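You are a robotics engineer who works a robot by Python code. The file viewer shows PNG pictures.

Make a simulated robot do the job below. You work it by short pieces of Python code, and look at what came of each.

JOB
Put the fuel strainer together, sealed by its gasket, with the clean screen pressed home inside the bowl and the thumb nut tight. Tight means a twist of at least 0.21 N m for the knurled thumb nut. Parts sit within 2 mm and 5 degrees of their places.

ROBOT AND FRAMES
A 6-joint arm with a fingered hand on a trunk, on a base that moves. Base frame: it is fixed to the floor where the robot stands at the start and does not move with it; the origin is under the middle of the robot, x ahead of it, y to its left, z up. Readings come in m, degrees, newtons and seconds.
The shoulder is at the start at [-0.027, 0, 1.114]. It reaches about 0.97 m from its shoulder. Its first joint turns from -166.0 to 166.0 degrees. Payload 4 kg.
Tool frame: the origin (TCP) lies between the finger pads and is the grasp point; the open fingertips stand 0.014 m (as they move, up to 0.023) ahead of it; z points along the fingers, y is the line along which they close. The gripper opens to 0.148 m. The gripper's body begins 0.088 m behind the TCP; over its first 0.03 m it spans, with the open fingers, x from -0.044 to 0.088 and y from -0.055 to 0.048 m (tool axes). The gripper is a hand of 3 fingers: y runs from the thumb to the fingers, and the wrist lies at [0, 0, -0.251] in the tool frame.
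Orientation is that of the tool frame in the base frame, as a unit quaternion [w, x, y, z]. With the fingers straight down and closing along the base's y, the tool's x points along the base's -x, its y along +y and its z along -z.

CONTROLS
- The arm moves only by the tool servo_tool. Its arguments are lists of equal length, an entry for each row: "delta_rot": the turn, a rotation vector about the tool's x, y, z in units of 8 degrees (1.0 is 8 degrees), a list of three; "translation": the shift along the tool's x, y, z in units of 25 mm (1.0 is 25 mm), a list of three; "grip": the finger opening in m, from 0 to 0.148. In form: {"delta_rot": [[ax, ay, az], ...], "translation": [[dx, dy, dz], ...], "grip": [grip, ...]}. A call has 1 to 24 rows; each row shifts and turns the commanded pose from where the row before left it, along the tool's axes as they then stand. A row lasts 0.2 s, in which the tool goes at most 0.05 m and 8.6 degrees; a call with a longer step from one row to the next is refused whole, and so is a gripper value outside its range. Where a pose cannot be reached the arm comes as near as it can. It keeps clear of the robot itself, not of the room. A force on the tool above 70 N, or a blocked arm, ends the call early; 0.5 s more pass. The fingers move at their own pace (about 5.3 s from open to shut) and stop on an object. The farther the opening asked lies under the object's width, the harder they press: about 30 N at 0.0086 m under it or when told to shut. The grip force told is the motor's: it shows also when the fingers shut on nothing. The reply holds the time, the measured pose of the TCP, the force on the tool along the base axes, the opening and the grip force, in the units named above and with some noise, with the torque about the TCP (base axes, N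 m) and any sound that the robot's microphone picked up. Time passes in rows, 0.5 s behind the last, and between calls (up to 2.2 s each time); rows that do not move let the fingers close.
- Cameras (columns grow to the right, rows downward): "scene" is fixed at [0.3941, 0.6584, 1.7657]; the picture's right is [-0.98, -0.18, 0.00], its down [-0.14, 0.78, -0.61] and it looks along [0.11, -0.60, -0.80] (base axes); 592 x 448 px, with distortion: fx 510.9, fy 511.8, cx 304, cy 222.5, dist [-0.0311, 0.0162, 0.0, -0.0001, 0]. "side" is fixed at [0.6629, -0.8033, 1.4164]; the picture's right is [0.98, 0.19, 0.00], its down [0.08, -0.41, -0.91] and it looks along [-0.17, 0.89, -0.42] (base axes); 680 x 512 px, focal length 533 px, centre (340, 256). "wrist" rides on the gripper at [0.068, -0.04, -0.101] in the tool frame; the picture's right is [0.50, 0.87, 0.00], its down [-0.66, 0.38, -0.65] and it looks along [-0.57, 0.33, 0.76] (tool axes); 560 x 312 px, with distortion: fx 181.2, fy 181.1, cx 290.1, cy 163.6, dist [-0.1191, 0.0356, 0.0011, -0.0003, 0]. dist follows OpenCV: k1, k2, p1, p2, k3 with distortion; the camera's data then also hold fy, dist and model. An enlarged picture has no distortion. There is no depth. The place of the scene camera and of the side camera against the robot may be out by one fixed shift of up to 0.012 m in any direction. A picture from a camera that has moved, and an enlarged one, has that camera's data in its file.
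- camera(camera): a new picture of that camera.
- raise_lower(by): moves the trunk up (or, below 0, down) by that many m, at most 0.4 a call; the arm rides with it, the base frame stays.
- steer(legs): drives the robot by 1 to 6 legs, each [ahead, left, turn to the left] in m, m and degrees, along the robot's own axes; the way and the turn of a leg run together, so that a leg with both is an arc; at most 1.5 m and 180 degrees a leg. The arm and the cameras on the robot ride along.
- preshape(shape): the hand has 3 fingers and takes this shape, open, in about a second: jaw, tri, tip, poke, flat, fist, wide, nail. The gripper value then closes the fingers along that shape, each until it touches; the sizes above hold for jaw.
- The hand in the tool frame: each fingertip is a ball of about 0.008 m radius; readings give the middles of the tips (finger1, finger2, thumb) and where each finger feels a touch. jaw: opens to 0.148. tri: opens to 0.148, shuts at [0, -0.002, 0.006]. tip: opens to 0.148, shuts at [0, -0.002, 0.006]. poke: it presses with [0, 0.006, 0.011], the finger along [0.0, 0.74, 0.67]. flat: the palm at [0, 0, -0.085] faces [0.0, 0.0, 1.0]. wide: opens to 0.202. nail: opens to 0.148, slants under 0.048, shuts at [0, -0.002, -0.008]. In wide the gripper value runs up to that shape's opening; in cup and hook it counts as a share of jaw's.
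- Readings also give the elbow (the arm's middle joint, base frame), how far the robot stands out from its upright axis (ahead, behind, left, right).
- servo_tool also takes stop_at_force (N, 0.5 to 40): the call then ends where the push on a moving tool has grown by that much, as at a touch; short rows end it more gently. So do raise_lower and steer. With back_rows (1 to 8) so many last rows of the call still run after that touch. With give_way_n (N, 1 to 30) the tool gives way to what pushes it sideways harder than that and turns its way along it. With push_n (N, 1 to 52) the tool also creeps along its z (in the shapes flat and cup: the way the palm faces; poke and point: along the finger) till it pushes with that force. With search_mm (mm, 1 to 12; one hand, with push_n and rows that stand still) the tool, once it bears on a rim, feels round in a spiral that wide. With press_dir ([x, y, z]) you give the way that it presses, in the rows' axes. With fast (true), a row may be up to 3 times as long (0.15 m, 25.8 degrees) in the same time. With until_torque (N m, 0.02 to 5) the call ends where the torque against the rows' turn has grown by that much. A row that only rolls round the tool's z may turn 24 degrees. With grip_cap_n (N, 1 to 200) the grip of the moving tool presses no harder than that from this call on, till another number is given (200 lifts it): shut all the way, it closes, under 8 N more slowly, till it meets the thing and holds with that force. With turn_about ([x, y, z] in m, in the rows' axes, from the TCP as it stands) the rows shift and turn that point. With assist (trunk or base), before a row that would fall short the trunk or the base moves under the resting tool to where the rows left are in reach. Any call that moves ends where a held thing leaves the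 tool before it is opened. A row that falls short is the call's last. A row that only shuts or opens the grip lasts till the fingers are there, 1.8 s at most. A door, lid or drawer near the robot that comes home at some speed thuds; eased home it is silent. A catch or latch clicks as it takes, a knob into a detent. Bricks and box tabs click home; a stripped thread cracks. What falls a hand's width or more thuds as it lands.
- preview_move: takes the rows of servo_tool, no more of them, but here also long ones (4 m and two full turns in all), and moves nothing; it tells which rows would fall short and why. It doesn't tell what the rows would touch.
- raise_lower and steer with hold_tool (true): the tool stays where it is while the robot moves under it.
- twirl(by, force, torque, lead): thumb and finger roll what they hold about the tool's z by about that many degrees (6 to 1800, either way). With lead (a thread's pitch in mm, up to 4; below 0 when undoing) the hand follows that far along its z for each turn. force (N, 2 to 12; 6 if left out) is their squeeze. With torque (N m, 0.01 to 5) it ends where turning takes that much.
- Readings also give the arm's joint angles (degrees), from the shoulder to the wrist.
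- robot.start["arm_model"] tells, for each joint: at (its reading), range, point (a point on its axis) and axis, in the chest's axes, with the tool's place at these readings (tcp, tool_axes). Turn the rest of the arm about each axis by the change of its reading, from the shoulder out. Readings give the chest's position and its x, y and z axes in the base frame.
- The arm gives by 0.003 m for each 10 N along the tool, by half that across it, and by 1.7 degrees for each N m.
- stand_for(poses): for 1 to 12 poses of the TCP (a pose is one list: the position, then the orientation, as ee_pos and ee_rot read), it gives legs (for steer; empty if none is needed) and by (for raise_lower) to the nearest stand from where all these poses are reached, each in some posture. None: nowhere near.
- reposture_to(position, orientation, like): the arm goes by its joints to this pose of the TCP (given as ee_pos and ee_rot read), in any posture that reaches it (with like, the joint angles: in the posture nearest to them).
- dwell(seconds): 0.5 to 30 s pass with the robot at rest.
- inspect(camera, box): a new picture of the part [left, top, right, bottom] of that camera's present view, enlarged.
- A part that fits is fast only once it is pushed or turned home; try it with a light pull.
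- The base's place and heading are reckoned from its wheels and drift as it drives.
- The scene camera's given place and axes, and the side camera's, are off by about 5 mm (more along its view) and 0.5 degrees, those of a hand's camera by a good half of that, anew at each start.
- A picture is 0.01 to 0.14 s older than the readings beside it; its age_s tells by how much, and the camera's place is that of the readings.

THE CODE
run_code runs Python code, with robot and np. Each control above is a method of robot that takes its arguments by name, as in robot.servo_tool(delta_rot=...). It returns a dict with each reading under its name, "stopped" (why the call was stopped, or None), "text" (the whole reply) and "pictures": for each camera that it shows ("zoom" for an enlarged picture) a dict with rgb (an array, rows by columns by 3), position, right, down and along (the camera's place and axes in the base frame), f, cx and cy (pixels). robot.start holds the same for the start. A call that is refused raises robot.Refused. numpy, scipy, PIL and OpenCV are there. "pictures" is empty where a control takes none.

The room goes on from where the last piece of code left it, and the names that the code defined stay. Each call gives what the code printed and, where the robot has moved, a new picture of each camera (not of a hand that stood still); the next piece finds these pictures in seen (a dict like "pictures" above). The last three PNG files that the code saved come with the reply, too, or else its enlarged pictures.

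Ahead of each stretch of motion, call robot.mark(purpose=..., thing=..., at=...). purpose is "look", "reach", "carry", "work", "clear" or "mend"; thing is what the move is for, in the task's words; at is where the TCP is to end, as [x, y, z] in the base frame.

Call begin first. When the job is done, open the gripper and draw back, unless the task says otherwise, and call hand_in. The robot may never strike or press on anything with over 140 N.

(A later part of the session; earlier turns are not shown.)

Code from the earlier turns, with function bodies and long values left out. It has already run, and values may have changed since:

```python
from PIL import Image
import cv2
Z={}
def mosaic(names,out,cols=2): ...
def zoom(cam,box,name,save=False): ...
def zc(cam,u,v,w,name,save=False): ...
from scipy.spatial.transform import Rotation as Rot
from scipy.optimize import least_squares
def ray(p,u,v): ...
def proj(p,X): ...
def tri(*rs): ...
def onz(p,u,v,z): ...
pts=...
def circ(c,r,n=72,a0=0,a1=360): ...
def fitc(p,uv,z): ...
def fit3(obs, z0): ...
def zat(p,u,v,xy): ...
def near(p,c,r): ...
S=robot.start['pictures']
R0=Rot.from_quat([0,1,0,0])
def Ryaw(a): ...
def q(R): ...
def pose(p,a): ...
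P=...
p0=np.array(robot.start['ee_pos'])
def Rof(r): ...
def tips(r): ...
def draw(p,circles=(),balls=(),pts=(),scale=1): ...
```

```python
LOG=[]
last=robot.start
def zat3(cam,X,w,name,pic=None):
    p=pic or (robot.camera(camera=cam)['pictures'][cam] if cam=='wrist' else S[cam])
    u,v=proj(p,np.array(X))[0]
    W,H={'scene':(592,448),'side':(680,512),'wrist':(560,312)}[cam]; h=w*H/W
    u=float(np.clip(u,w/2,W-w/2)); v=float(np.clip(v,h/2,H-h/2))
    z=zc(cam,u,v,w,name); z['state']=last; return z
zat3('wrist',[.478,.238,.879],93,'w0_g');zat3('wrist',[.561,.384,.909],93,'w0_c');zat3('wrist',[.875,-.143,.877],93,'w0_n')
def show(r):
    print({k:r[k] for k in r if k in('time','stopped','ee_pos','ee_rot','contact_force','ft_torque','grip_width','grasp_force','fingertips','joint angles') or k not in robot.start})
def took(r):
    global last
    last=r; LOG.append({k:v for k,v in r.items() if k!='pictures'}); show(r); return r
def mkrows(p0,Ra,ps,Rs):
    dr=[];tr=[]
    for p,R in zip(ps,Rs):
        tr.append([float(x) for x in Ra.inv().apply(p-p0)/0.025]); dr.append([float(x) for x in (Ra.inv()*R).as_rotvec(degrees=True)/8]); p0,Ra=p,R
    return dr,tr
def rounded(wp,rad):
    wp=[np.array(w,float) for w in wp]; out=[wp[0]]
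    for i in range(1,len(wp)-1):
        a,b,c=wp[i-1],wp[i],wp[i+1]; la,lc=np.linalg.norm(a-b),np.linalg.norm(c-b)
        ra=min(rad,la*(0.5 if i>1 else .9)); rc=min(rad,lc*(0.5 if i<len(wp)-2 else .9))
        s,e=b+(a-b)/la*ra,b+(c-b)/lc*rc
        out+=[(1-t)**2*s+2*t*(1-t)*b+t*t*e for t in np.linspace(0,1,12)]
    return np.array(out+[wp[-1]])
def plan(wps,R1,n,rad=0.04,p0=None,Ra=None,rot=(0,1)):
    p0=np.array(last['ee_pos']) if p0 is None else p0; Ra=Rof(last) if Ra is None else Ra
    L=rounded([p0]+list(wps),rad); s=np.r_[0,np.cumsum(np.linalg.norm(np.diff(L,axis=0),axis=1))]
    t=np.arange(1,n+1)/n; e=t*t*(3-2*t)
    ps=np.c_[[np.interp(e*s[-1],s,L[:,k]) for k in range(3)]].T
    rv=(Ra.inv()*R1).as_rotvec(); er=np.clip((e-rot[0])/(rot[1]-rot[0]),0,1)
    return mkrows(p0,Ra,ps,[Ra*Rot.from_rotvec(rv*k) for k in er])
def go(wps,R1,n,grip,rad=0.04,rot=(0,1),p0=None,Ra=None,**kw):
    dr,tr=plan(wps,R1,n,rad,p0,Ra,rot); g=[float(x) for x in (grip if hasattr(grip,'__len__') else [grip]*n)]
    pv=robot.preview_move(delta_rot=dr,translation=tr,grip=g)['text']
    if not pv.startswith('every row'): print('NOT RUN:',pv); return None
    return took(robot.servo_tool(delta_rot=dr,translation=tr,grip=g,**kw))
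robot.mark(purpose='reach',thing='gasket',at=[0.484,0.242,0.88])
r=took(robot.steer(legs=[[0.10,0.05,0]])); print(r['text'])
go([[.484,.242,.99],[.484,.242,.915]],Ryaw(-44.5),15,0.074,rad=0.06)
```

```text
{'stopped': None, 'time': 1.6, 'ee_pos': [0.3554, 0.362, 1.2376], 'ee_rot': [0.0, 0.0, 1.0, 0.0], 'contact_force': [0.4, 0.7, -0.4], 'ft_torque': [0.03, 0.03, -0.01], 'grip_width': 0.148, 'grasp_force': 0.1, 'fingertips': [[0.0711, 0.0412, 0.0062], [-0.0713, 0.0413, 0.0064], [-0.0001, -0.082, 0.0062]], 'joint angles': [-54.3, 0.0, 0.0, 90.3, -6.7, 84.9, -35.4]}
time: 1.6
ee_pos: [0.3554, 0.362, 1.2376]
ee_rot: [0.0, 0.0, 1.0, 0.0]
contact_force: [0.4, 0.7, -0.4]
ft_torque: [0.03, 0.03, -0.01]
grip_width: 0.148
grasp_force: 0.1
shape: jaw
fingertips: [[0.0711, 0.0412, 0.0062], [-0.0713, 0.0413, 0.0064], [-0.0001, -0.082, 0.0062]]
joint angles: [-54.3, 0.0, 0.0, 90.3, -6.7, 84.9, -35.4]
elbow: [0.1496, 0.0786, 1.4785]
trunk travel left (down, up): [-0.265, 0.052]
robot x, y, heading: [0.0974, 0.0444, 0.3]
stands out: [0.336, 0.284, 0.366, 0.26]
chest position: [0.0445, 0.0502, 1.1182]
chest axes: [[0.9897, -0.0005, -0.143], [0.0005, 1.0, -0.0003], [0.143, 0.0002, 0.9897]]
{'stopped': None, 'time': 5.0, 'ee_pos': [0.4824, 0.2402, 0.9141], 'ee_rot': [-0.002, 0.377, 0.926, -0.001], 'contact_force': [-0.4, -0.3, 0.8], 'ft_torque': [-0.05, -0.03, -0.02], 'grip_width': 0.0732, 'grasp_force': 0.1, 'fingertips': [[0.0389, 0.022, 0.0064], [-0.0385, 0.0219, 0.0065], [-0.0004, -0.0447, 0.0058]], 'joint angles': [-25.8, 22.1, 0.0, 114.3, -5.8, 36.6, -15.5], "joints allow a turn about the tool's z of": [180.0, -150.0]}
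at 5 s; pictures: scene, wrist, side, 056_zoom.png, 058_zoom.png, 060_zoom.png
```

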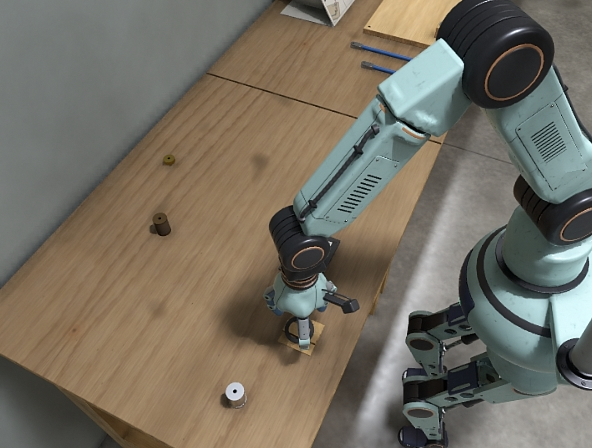

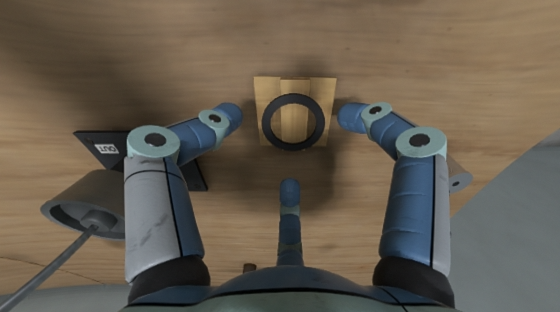

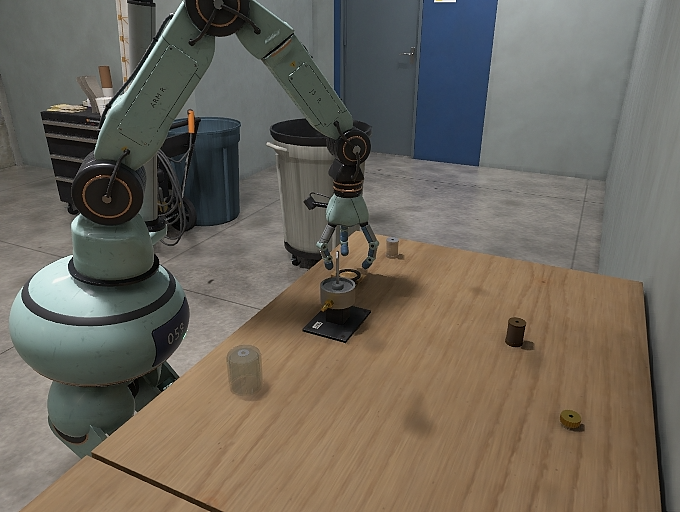

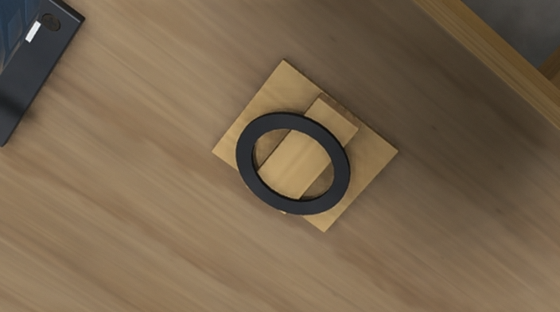

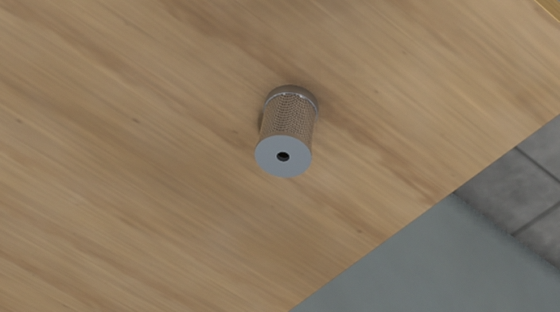

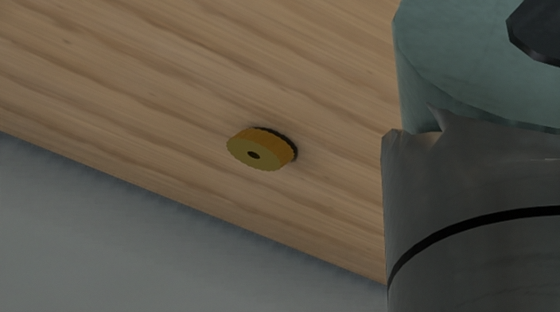

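```python
for i in range(5):
    r=robot.camera(camera='wrist'); print(r['text'][:200],r['pictures']['wrist']['position'],r['pictures']['wrist']['along'])
zat3('scene',[.478,.243,.9],100,'a1');zat3('side',[.478,.243,.905],80,'b1');zc('wrist',292,135,200,'w1');zc('wrist',292,118,170,'w1g')
Z['a']=draw(Z['a1'],balls=tips(last));Z['b']=draw(Z['b1'],balls=tips(last));Z['c']=draw(Z['w1'],balls=tips(last))
mosaic(['a','b','c','w1g'],'m1')
zc('wrist',455,183,93,'w1c');zc('wrist',90,205,160,'w1h');zat3('side',[.478,.243,.96],150,'b2')
mosaic(['w1c','w1h','b2'],'m2')
```

```text
taken [0.4071 0.2603 1.0161] [ 0.6304 -0.1611 -0.7594]
taken [0.4071 0.2603 1.0161] [ 0.6304 -0.1611 -0.7594]
taken [0.4071 0.2603 1.0161] [ 0.6304 -0.1611 -0.7594]
taken [0.4071 0.2603 1.0161] [ 0.6304 -0.1611 -0.7594]
taken [0.4071 0.2603 1.0161] [ 0.6304 -0.1611 -0.7594]
at 5 s; pictures: m1.png, m2.png
```

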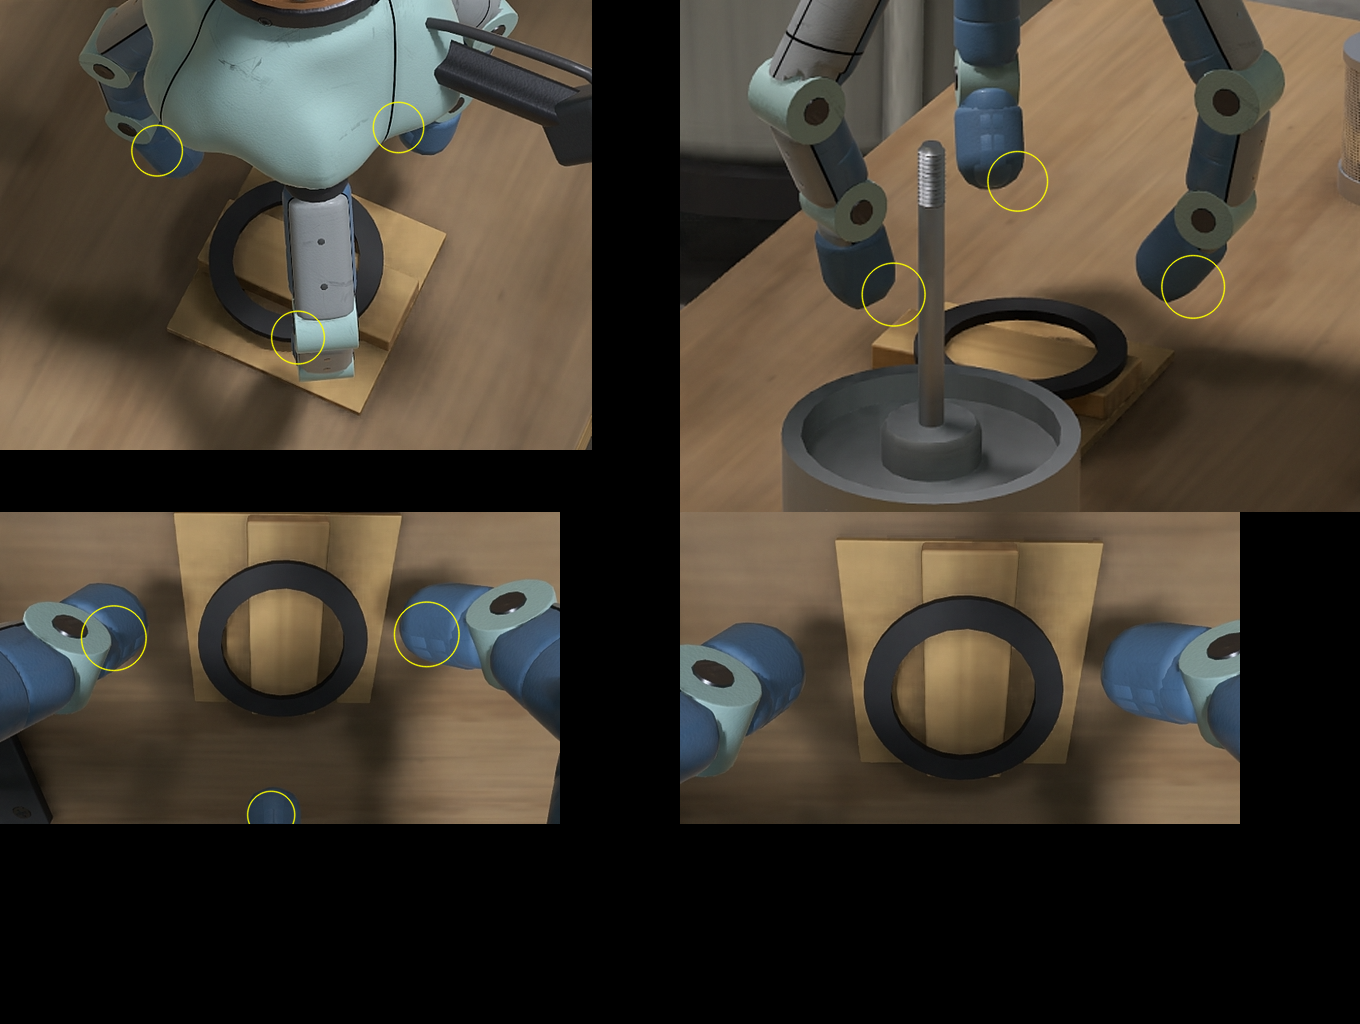

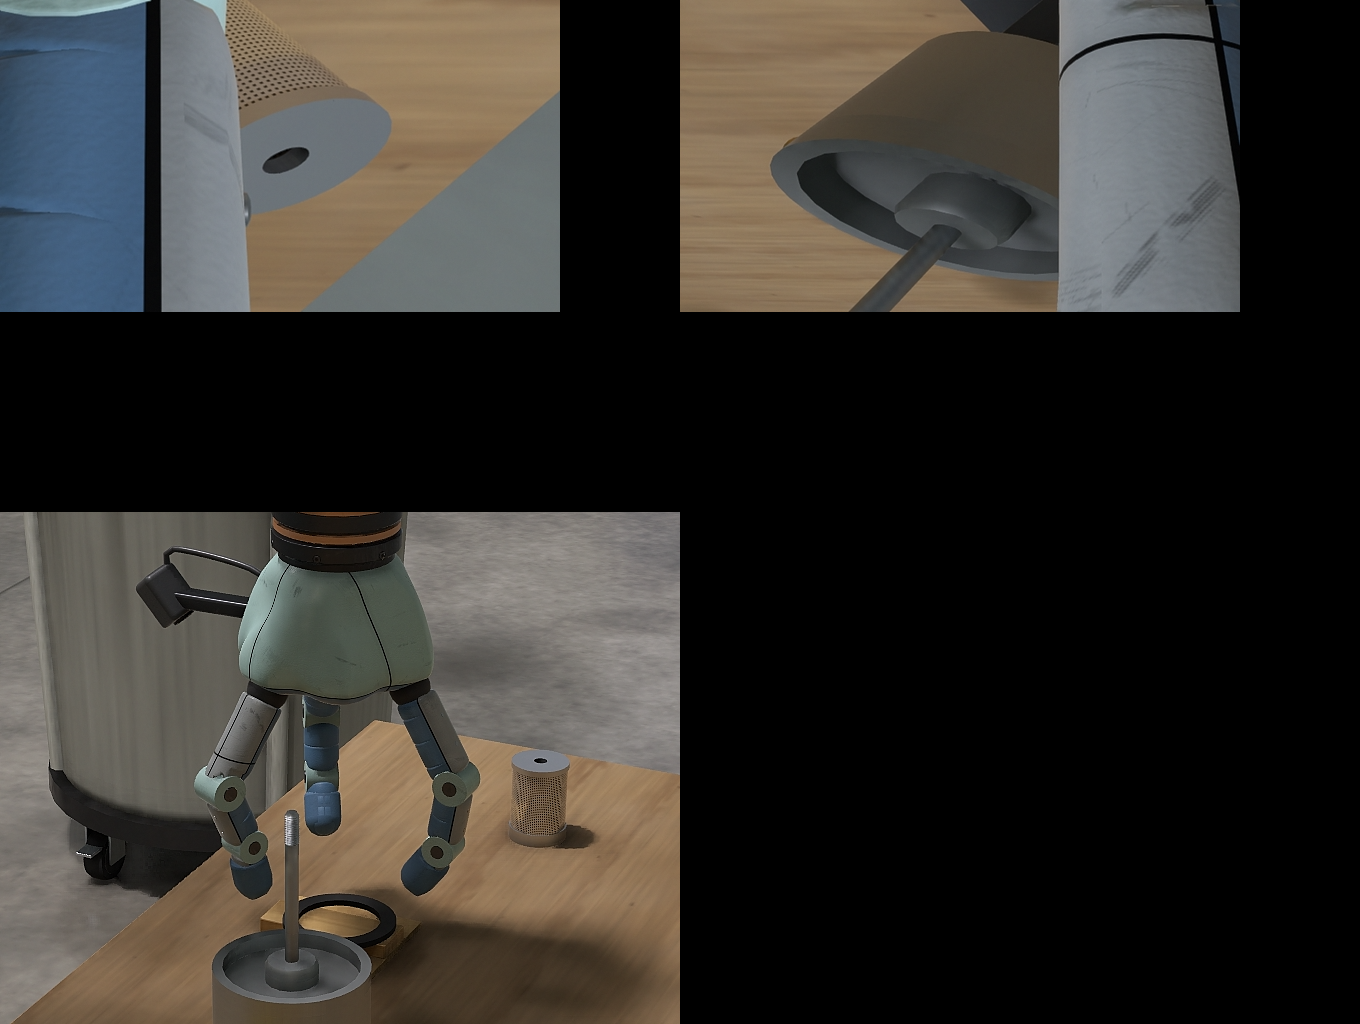

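```python
def Rcam(p): return Rot.from_matrix(np.c_[p['right'],p['down'],p['along']])
Rch=np.array(robot.start['chest axes']).T
Rt0=Rot.from_matrix(Rch@np.array(robot.start['arm_model']['tool_axes']).T)
RM=Rt0.inv()*Rcam(S['wrist']); OM=np.array([0.0684,-0.0395,-0.101])
def toolof(p):
    R=Rcam(p)*RM.inv(); return np.array(p['position'])-R.apply(OM),R
def now(): return toolof(robot.camera(camera='wrist')['pictures']['wrist'])
print(now()[0],(now()[1]*R0.inv()).as_rotvec(degrees=True))
def which(p):
    for c in('scene','side'):
        if np.allclose(p['position'],S[c]['position'],atol=1e-3): return c
    return 'wrist'
PAR={'scene':np.zeros(6),'side':np.zeros(6),'wrist':np.zeros(6),'shift':np.zeros(3),'st0':np.zeros(4),'st2':np.zeros(4)}
PRI={'scene':[.004]*3+[.006]*3,'side':[.004]*3+[.006]*3,'wrist':[.0025]*3+[.004]*3,'shift':[.007]*3,'st0':[.002,.002,.0005,.003],'st2':[.005,.005,.001,.006]}
STAND={n:'st0' for n in('w0_g','w0_c','w0_n','w0')}
def cal(p,par=None,stand=None):
    par=par or PAR; c=which(p); d=par[c]; R=Rcam(p)
    pos=p['position']+R.apply(d[:3])+(0 if c=='wrist' else par['shift']); R=R*Rot.from_rotvec(d[3:])
    if stand:
        s=par[stand]; Rz=Rot.from_rotvec([0,0,s[3]]); pos=Rz.apply(pos)+s[:3]; R=Rz*R
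    M=R.as_matrix(); return dict(p,position=pos,right=M[:,0],down=M[:,1],along=M[:,2])
LM={'clean':[.569,.386,.905],'dirty':[.825,.056,.904],'bowl':[.388,-.15,.922],'nut':[.883,-.145,.873],'stud':[.497,.064,1.012],'boss':[.497,.064,.945],'scr1':[.543,.103,.867],'scr2':[.45,.025,.867],
'A':[.523,.267,.863],'B':[.505,.202,.863],'C':[.44,.219,.863],'D':[.457,.284,.863],'gask':[.486,.241,.875,.028]}
for k,v in LM.items(): PAR[k]=np.array(v)
OBS=[(k,n,u,v) for k,o in pts.items() if k in LM and k!='gask' for n,u,v in o]
OBS+=[('A','sc_gasket',134,297),('B','sc_gasket',235,109),('C','sc_gasket',438,194),('D','sc_gasket',345,389),('A','sd_gasket',538,247),
('C','w1g',156,28),('D','w1g',423,31),('A','w1g',387,251),('B','w1g',181,250),('C','w0_g',283,60),('D','w0_g',398,152),('A','w0_g',325,232),('B','w0_g',212,152),
('clean','w0_c',283,156),('clean','w1c',285,160),('nut','w0_n',253,155),('boss','w1h',263,231)]
COBS=[('gask','sc_gasket',[(178,220),(275,133),(370,220),(273,308)]),('gask','sd_gasket',[(190,240),(332,176),(474,240),(400,297)]),('gask','w1g',[(184,176),(284,87),(383,178),(283,267)])]
def tipsw(): p,R=now(); return p+R.apply(np.array(last['fingertips']))
T1=tipsw()
FOBS=[(T1[0],'b1',310,157),(T1[1],'b1',488,268),(T1[2],'b1',181,275),(T1[1],'a1',177,153),(T1[2],'a1',425,130),(T1[0],'w1',436,110),(T1[2],'w1',110,108),(T1[1],'w1',272,300)]
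def ba():
    keys=list(PAR); idx=np.cumsum([0]+[len(PAR[k]) for k in keys])
    def un(x): return {k:x[idx[i]:idx[i+1]] for i,k in enumerate(keys)}
    def res(x,verbose=False):
        par=un(x); out=[]; C={}
        def cp(n):
            if n not in C: C[n]=cal(Z[n],par,STAND.get(n))
            return C[n]
        for k,n,u,v in OBS:
            e=(proj(cp(n),par[k][:3])[0]-[u,v])/1.2; out+=list(e)
            if verbose and np.abs(e).max()>1.5: print(k,n,e*1.2)
        for k,n,uv in COBS:
            c=par[k]; out+=[(np.linalg.norm(onz(cp(n),u,v,c[2])[:2]-c[:2])-c[3])/0.0003 for u,v in uv]
        for X,n,u,v in FOBS:
            p=cp(n); e=(proj(p,X)[0]-[u,v])/p['f']*((X-p['position'])@p['along']); out+=list(e/0.001)
            if verbose: print('tip',n,e*1000)
        for k in PRI: out+=list(par[k]/PRI[k])
        out+=list((par['stud'][:2]-par['boss'][:2])/1e-4)+[(par['clean'][2]-par['dirty'][2])/2e-4,(par['scr1'][2]-par['scr2'][2])/1e-4]+[(par['A'][2]-par[k][2])/1e-4 for k in 'BCD']
        return np.array(out)
    s=least_squares(res,np.concatenate([PAR[k] for k in keys]),x_scale=1e-3); PAR.update(un(s.x)); res(s.x,True); print('cost',s.cost,len(s.fun))
    for k in keys: print(k,PAR[k])
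ba()
```

```text
[0.4832 0.2408 0.9148] [ -0.01     0.2327 -44.3929]
tip b1 [-0.1243  0.7569]
tip b1 [-0.6963 -0.7463]
tip b1 [ 0.8051 -0.5387]
tip a1 [ 0.8524 -0.5191]
tip a1 [-0.8797 -0.5117]
tip w1 [-0.5525 -0.028 ]
tip w1 [0.997  1.0983]
tip w1 [ 0.2864 -1.3404]
cost 13.186428731565922 130
scene [-0.0014  0.0002  0.0001  0.0054 -0.0044  0.0014]
side [-0.0006  0.0011  0.0014  0.0004  0.0053  0.0001]
wrist [-0.001   0.0033  0.0024 -0.0005  0.006   0.    ]
shift [ 0.0021  0.0029 -0.0055]
st0 [ 0.0011 -0.0001 -0.     -0.0011]
st2 [-0.  0. -0.  0.]
clean [0.5697 0.3886 0.9051]
dirty [0.8245 0.0574 0.9051]
bowl [ 0.3889 -0.1488  0.9233]
nut [ 0.8821 -0.1439  0.8752]
stud [0.497  0.0656 1.0119]
boss [0.497  0.0655 0.9451]
scr1 [0.5434 0.105  0.8678]
scr2 [0.4504 0.0265 0.8678]
A [0.5239 0.2693 0.8639]
B [0.5066 0.2038 0.8639]
C [0.4414 0.2209 0.8639]
D [0.4585 0.286  0.8639]
gask [0.4868 0.2429 0.8752 0.0279]
at 5 s; pictures: none, as the robot has not moved
```

```python
def mv(wps,yaw,n,grip,**kw):
    p0,Ra=now(); r=go(wps,Ryaw(yaw) if np.isscalar(yaw) else yaw,n,grip,p0=p0,Ra=Ra,**kw); st(); return r
def st(): p,R=now(); print('pose',p,'z axis',R.apply([0,0,1]),'yaw',round((R*R0.inv()).as_rotvec(degrees=True)[2],2))
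def hold(n,grip,**kw):
    r=took(robot.servo_tool(delta_rot=[[0,0,0]]*n,translation=[[0,0,0]]*n,grip=[grip]*n,**kw)); st(); return r
def look(X,tag,ws=(100,80,170),balls=True,circles=()):
    X=np.array(X); out=[]
    for cam,w,l in zip(('scene','side','wrist'),ws,'abw'):
        pic=cal(robot.camera(camera=cam)['pictures'][cam])
        zat3(cam,X,w,l+tag,pic); Z['_'+l]=draw(cal(Z[l+tag]),balls=tipsw() if balls else (),circles=circles,scale=2 if cam=='wrist' else 1); out.append(Z['_'+l]['rgb'])
    M=np.zeros((512+out[2].shape[0],1360,3),np.uint8)
    M[:out[0].shape[0],:out[0].shape[1]]=out[0]; M[:out[1].shape[0],680:680+out[1].shape[1]]=out[1]; M[512:,:out[2].shape[1]]=out[2]
    Image.fromarray(M).save('look.png')
mv([[.4868,.2429,.8803]],-44.5,5,0.068,stop_at_force=6)
look(PAR['gask'][:3],'2',(100,80,220))
```

```text
{'stopped': None, 'time': 7.0, 'ee_pos': [0.4872, 0.2412, 0.8813], 'ee_rot': [0.002, 0.382, 0.924, 0.001], 'contact_force': [0.8, -0.5, 0.5], 'ft_torque': [0.02, 0.0, 0.02], 'grip_width': 0.0686, 'grasp_force': 0.0, 'fingertips': [[0.0362, 0.02, 0.0064], [-0.0362, 0.0214, 0.0051], [-0.0001, -0.0421, 0.005]], 'joint angles': [-25.3, 26.3, 0.0, 114.4, -6.6, 31.9, -14.5], "joints allow a turn about the tool's z of": [180.0, -160.0]}
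pose [0.4865 0.2398 0.8806] z axis [ 0.0029  0.0029 -1.    ] yaw -44.9
at 7 s; pictures: scene, wrist, side, look.png
```

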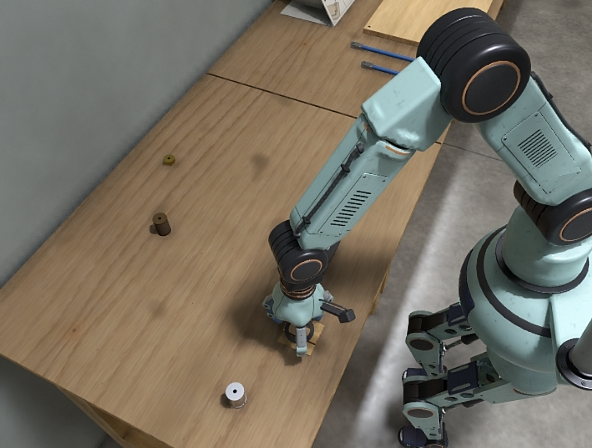

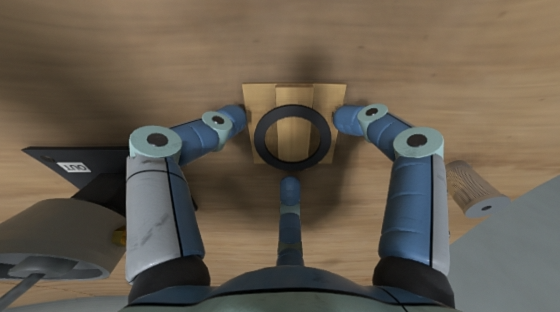

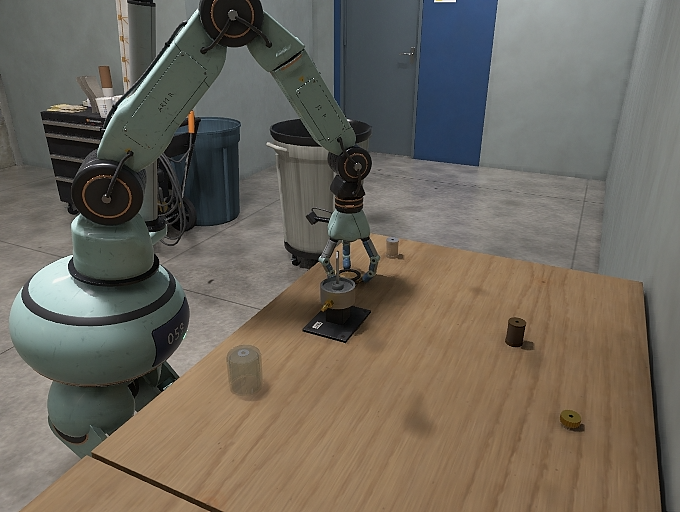

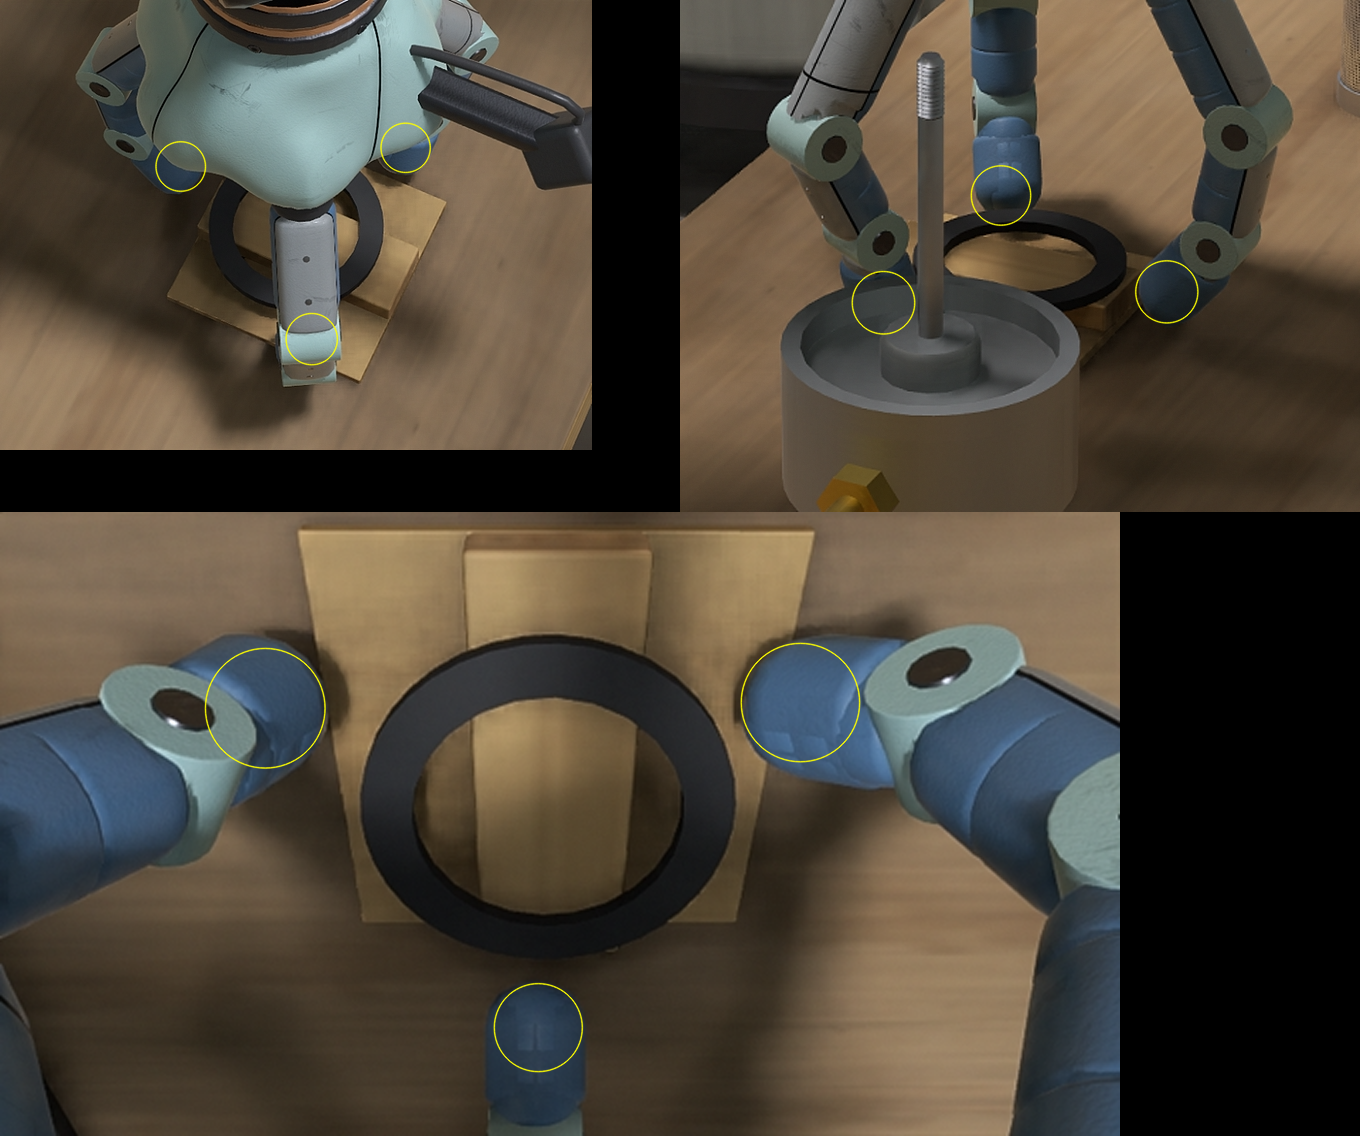

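```python
def h2(uv,oy=512): return [((u+.5)/2-.5,(v-oy+.5)/2-.5) for u,v in uv]
def pnp(n,po,co=()):
    p=cal(Z[n])
    def res(x):
        pp=dict(p,position=p['position']+x); out=[]
        for X,uv in po: out+=list(proj(pp,X)[0]-uv)
        for c,r,uvs in co: out+=[(np.linalg.norm(onz(pp,u,v,c[2])[:2]-c[:2])-r)/0.0003 for u,v in uvs]
        return np.array(out)
    s=least_squares(res,np.zeros(3),x_scale=1e-3); return s.x,np.abs(s.fun).max()
d=pnp('w2',list(zip([PAR[k] for k in 'CDAB'],h2([(299,530),(814,531),(736,921),(364,921)]))),[(PAR['gask'][:3],.0279,h2([(361,805),(736,805),(548,958),(548,642)]))])
print(d,now()[0]+d[0])
print(last['text'])
AM=robot.start['arm_model']
def fk(r):
    p=np.array(AM['tcp']); R=Rot.from_matrix(np.array(AM['tool_axes']).T)
    for i in range(6,-1,-1):
        if i==2: continue
        Q=Rot.from_rotvec(np.array(AM['axis'][i])*np.radians(r['joint angles'][i]-AM['at'][i])); p=Q.apply(p-AM['point'][i])+AM['point'][i]; R=Q*R
    C=np.array(r['chest axes']).T
    return C@p+r['chest position']
for r in LOG: print(fk(r),r['ee_pos'],r['chest position'],r['chest axes'][0],r['robot x, y, heading'])
```

```text
(array([0.0013, 0.0011, 0.0012]), np.float64(0.47186139671461547)) [0.4878 0.2408 0.8818]
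time: 7.0
ee_pos: [0.4872, 0.2412, 0.8813]
ee_rot: [0.002, 0.382, 0.924, 0.001]
contact_force: [0.8, -0.5, 0.5]
ft_torque: [0.02, 0.0, 0.02]
grip_width: 0.0686
grasp_force: 0.0
shape: jaw
fingertips: [[0.0362, 0.02, 0.0064], [-0.0362, 0.0214, 0.0051], [-0.0001, -0.0421, 0.005]]
joint angles: [-25.3, 26.3, 0.0, 114.4, -6.6, 31.9, -14.5]
elbow: [0.2985, 0.133, 1.4024]
joints allow a turn about the tool's z of: [180.0, -160.0]
trunk travel left (down, up): [-0.265, 0.052]
robot x, y, heading: [0.0978, 0.0446, 0.3]
stands out: [0.461, 0.285, 0.351, 0.26]
chest position: [0.044, 0.05, 1.1181]
chest axes: [[0.9898, -0.0004, -0.1423], [0.0004, 1.0, 0.0], [0.1423, -0.0001, 0.9898]]
[0.3548 0.3619 1.2375] [0.3554, 0.362, 1.2376] [0.0445, 0.0502, 1.1182] [0.9897, -0.0005, -0.143] [0.0974, 0.0444, 0.3]
[0.482  0.2422 0.914 ] [0.4824, 0.2402, 0.9141] [0.044, 0.05, 1.1181] [0.9898, -0.0004, -0.1422] [0.0978, 0.0446, 0.3]
[0.4864 0.2418 0.8802] [0.4872, 0.2412, 0.8813] [0.044, 0.05, 1.1181] [0.9898, -0.0004, -0.1423] [0.0978, 0.0446, 0.3]
at 7 s; pictures: none, as the robot has not moved
```

```python
def rel(ds,grips,rots=None,**kw):
    R=now()[1]; n=len(ds); grips=grips if hasattr(grips,'__len__') else [grips]*n
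    tr=[[float(x) for x in R.inv().apply(np.array(d)/1000)/0.025] for d in ds]
    dr=[[0,0,0]]*n if rots is None else [[float(x) for x in R.inv().apply(a)/8] for a in rots]
    r=took(robot.servo_tool(delta_rot=dr,translation=tr,grip=[float(g) for g in grips],**kw)); st(); return r
O=[0,0,0]
r=rel([[-.5,1,-.9],[-.5,1,-.9],O,O,O],[.068,.068,.048,.048,.048],grip_cap_n=7)
look(PAR['gask'][:3],'3',(100,80,220))
```

```text
{'stopped': None, 'time': 8.9, 'ee_pos': [0.4858, 0.2444, 0.8783], 'ee_rot': [0.002, 0.382, 0.924, 0.001], 'contact_force': [1.6, -0.7, -0.5], 'mean force': [0.83, -0.61, 0.14], 'ft_torque': [-0.02, -0.01, -0.01], 'grip_width': 0.0513, 'grasp_force': 6.7, 'fingertips': [[0.0278, 0.0168, 0.004], [-0.0299, 0.0169, 0.0048], [-0.0001, -0.0307, 0.0053]], 'touch': [[0.0231, 0.0138, 0.0047], [-0.0257, 0.0135, 0.0063], [0.0006, -0.0248, 0.0046]], 'joint angles': [-25.7, 26.5, 0.0, 114.3, -6.8, 31.7, -13.9], "joints allow a turn about the tool's z of": [180.0, -160.0]}
pose [0.4864 0.2436 0.8782] z axis [ 0.006   0.0019 -1.    ] yaw -44.95
at 9 s; pictures: scene, wrist, side, look.png
```

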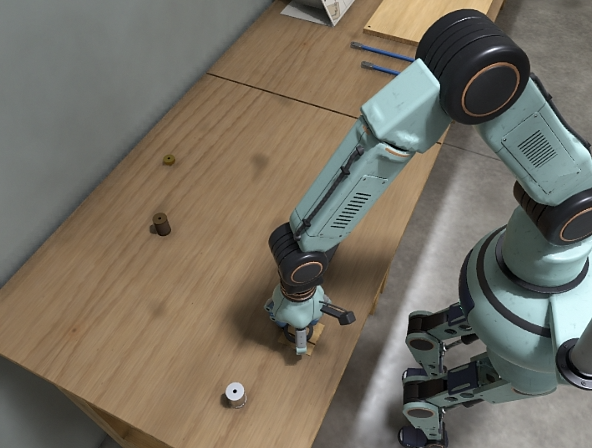

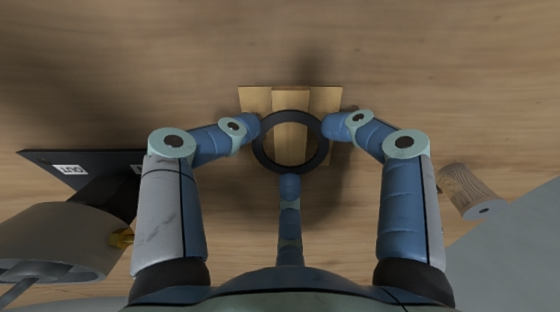

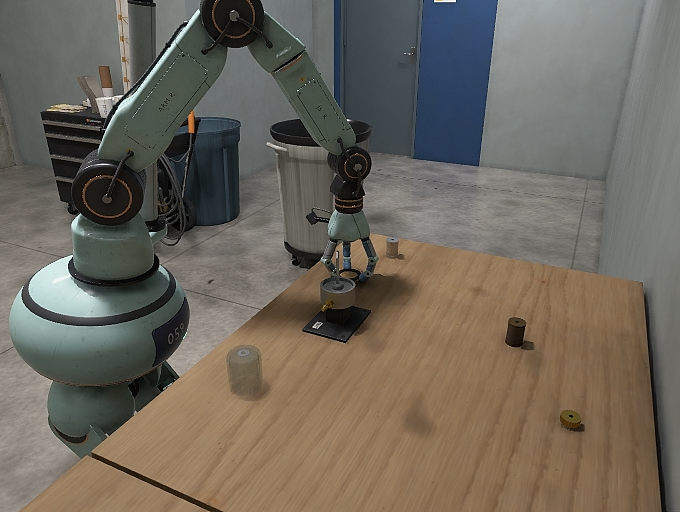

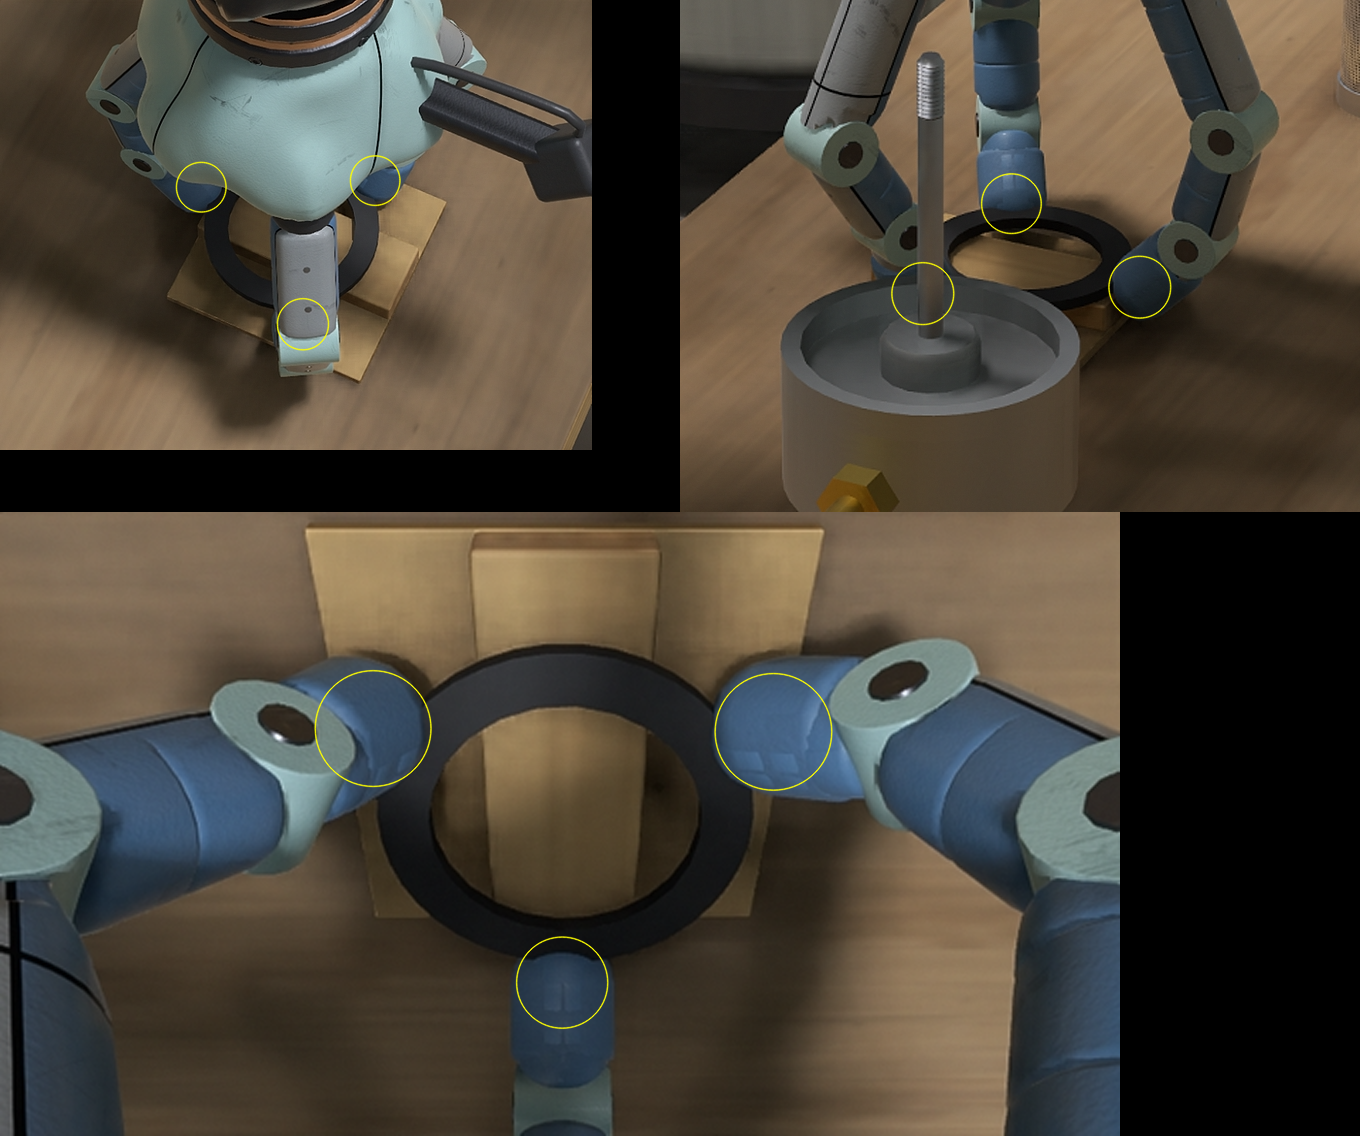

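```python
robot.mark(purpose='carry',thing='gasket',at=[0.497,0.0655,0.956])
r=mv([[.4864,.2436,1.055],[.497,.0655,1.055],[.497,.0655,0.968]],-21,24,0.048,rad=0.06,rot=(0.1,0.75))
H=np.array([.497,.0655,.9425])
look(H+[0,0,.012],'4',(80,90,220),balls=False)
```

```text
{'stopped': None, 'time': 14.2, 'ee_pos': [0.4961, 0.0667, 0.9701], 'ee_rot': [0.001, 0.18, 0.984, -0.003], 'contact_force': [-0.2, -0.3, 0.6], 'ft_torque': [0.02, -0.02, 0.02], 'grip_width': 0.0508, 'grasp_force': 7.3, 'fingertips': [[0.0284, 0.0159, 0.005], [-0.031, 0.0152, 0.0058], [0.0, -0.0316, 0.0066]], 'touch': [[0.024, 0.0121, 0.0051], [-0.0255, 0.0118, 0.006], [-0.0002, -0.0267, 0.0051]], 'joint angles': [-2.7, 11.9, 0.0, 118.0, -1.0, 41.9, -65.8], "joints allow a turn about the tool's z of": [240.0, -100.0]}
pose [0.4976 0.0661 0.9709] z axis [ 0.0006 -0.0041 -1.    ] yaw -20.79
at 14 s; pictures: scene, wrist, side, look.png
```

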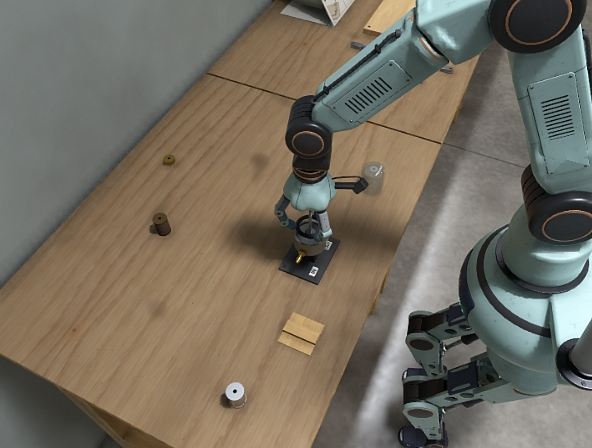

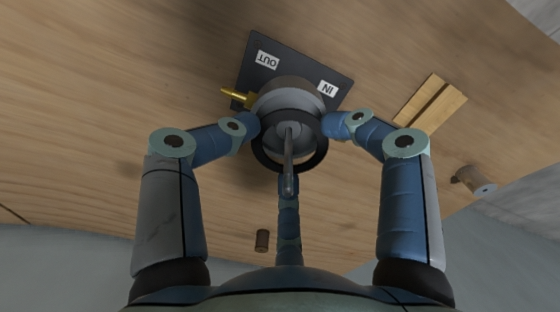

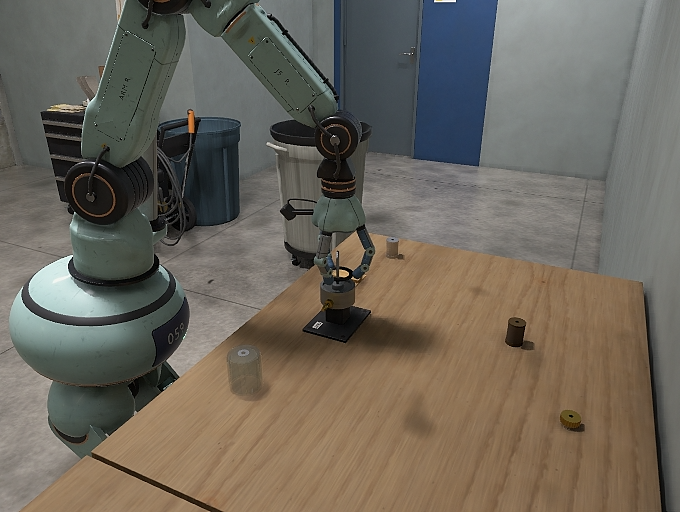

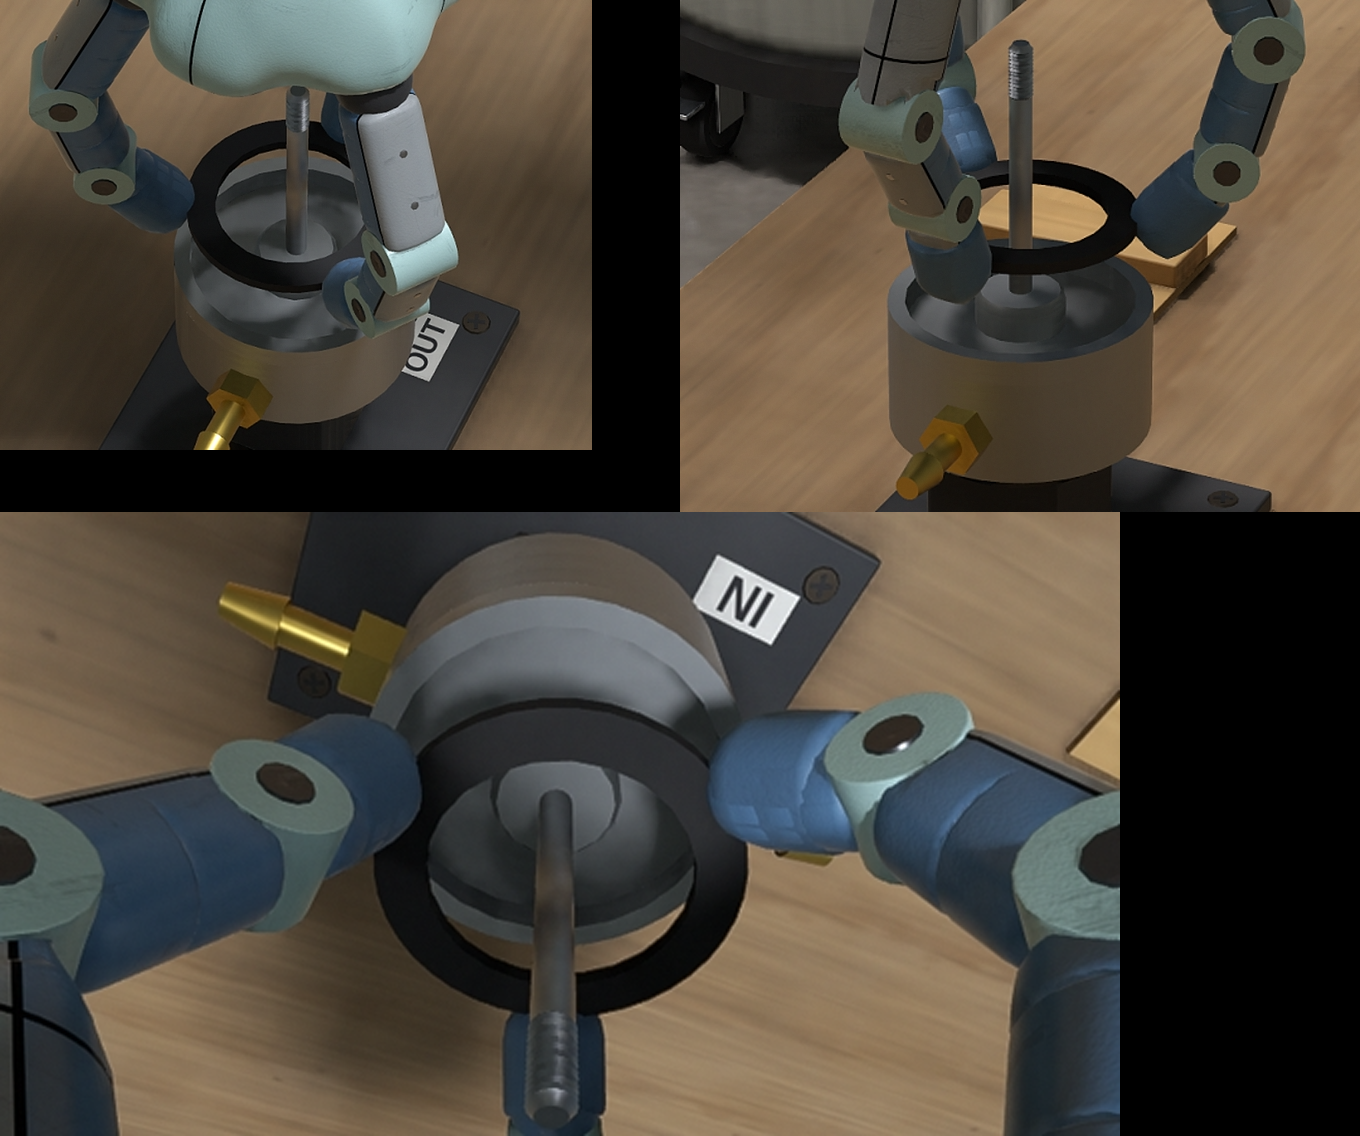

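```python
def addview(key,*names):
    PAR[key]=np.zeros(4); PRI[key]=[.0009,.0009,.0009,1e-4]
    for n in names: STAND[n]=key
addview('v1','w1g','w1c','w1h'); addview('v2','w2'); addview('v3','w3'); addview('v4','w4')
for n,ks,uv in [('w2','CDAB',[(299,530),(814,531),(736,921),(364,921)]),('w3','CDAB',[(306,528),(824,529),(750,916),(376,916)])]:
    OBS+=[(k,n,u,v) for k,(u,v) in zip(ks,h2(uv))]
PAR['scr3']=np.array([.475,.12,.868]);PAR['scr4']=np.array([.52,.01,.868]);PAR['rim']=np.array([.497,.0655,.9425,.033])
OBS+=[(k,'w4',u,v) for k,(u,v) in zip(['stud','scr3','scr4'],h2([(551,1117),(821,585),(314,681)]))]+[('scr3','sc_head',322,391),('scr4','sd_head',354,449),('scr4','b4',543,498),('scr2','a4',476,322),('stud','a4',298,92),('stud','b4',340.5,43)]
COBS+=[('rim','sc_h2',[(169,198),(298,98),(427,200),(298,303)]),('rim','sd_h2',[(199,293),(338,230),(478,293),(338,359)]),('rim','w4',h2([(557,595),(420,654),(690,648),(590,942)]))]
ba()
def fitring(obs,c0,tilt=True):
    def res(x):
        n=np.array([x[3],x[4],1.]); n/=np.linalg.norm(n); out=[]
        for name,u,v,r,dz in obs:
            o,d=ray(cal(Z[name],stand=STAND.get(name)),u,v); c=x[:3]+n*dz; X=o+d*((c-o)@n)/(d@n); out.append((np.linalg.norm(X-c)-r)*1000)
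        return np.r_[out,x[3:]*(2 if tilt else 1e3)]
    s=least_squares(res,np.r_[c0,0,0],x_scale=1e-3); print('centre',s.x[:3],'tilt deg',np.degrees(s.x[3:]),'res',s.fun[:-2].round(2)); return s.x
RO,RI,TH=.0279,.020,-.003
ob=[('a4',280,120,RO,0),('a4',216,203,RI,0),('a4',292,263,RI,0),('a4',292,293,RO,TH),('a4',285,148,RI,TH),
('b4',345,159,RO,0),('b4',427,212,RI,0),('b4',345,249,RI,0),('b4',345,274,RO,TH)]
ob+=[('w4',*h2([(u,v)])[0],r_,dz) for u,v,r_,dz in[(561,761,RI,0),(561,697,RO,TH),(374,865,RO,0),(748,865,RO,0),(600,1011,RO,0),(697,865,RI,0),(427,865,RI,0)]]
g=fitring(ob,[.497,.066,.966]); print((g[:3]-PAR['rim'][:3])*1000)
```

```text
clean sc_clean [0.3553 2.9386]
bowl sc_bowl [ 3.5134 -0.6688]
bowl sd_bowl [2.7285 0.5413]
boss sc_head [-0.6336  4.0211]
boss sd_head [2.3573 1.2819]
scr2 sd_head [2.3109 1.3478]
D sc_gasket [ 0.6207 -2.9911]
C w1g [ 0.1409 -2.0052]
D w1g [ 1.8389 -1.0008]
B w1g [-0.3649 -1.9658]
C w0_g [-0.5145  2.4949]
clean w0_c [ 2.32   -2.3578]
clean w1c [-3.2118  1.4454]
nut w0_n [ 0.1048 -4.6848]
scr3 w4 [ 1.6014 -3.6833]
scr4 w4 [16.4627 59.5487]
scr3 sc_head [-3.8109 -1.6644]
scr4 sd_head [ 60.0623 -77.748 ]
scr4 b4 [-65.4402  65.0549]
stud a4 [ 1.8995 -0.6759]
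tip b1 [-0.355  0.886]
tip b1 [-0.7059 -1.0761]
tip b1 [1.3696 0.0405]
tip a1 [ 1.3644 -0.3961]
tip a1 [-0.6508 -0.4242]
tip w1 [-0.2625  0.1662]
tip w1 [0.0626 0.9976]
tip w1 [-0.3524 -1.7521]
cost 7956.958477369191 192
scene [-0.0105  0.0078 -0.0007  0.0133  0.0082  0.0004]
side [-0.0086 -0.0008 -0.0061 -0.0039  0.0091  0.0117]
wrist [-0.0014  0.0002  0.0035 -0.0236  0.0125 -0.0021]
shift [ 0.0052  0.005  -0.0024]
st0 [-0.0101 -0.0038 -0.0009 -0.0099]
st2 [ 0. -0. -0. -0.]
clean [0.5711 0.3893 0.9037]
dirty [0.8251 0.054  0.9035]
bowl [ 0.3857 -0.1506  0.9267]
nut [ 0.8815 -0.1492  0.8738]
stud [0.4966 0.0662 1.0135]
boss [0.4966 0.0661 0.945 ]
scr1 [0.5425 0.1035 0.8686]
scr2 [0.4488 0.025  0.8687]
A [0.5242 0.2686 0.8632]
B [0.5069 0.2031 0.8632]
C [0.4417 0.2204 0.8632]
D [0.4586 0.285  0.8632]
gask [0.4867 0.2424 0.8752 0.0279]
v1 [-0.001  -0.0011 -0.0005 -0.    ]
v2 [ 0.0008  0.0002  0.0008 -0.    ]
v3 [ 0.0003 -0.0008  0.0012 -0.    ]
v4 [0.0016 0.0019 0.0019 0.0001]
scr3 [0.477  0.1236 0.8721]
scr4 [0.5369 0.024  0.8961]
rim [0.4977 0.0657 0.9442 0.0326]
centre [0.4988 0.0672 0.9679] tilt deg [-1.4494 -1.0141] res [ 0.51 -0.89  0.1  -0.26  1.11 -0.45 -1.57  0.93  0.16 -0.97 -1.26 -1.09  0.31  0.13  0.81 -0.95]
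[ 1.0876  1.5149 23.6623]
at 14 s; pictures: none, as the robot has not moved
```

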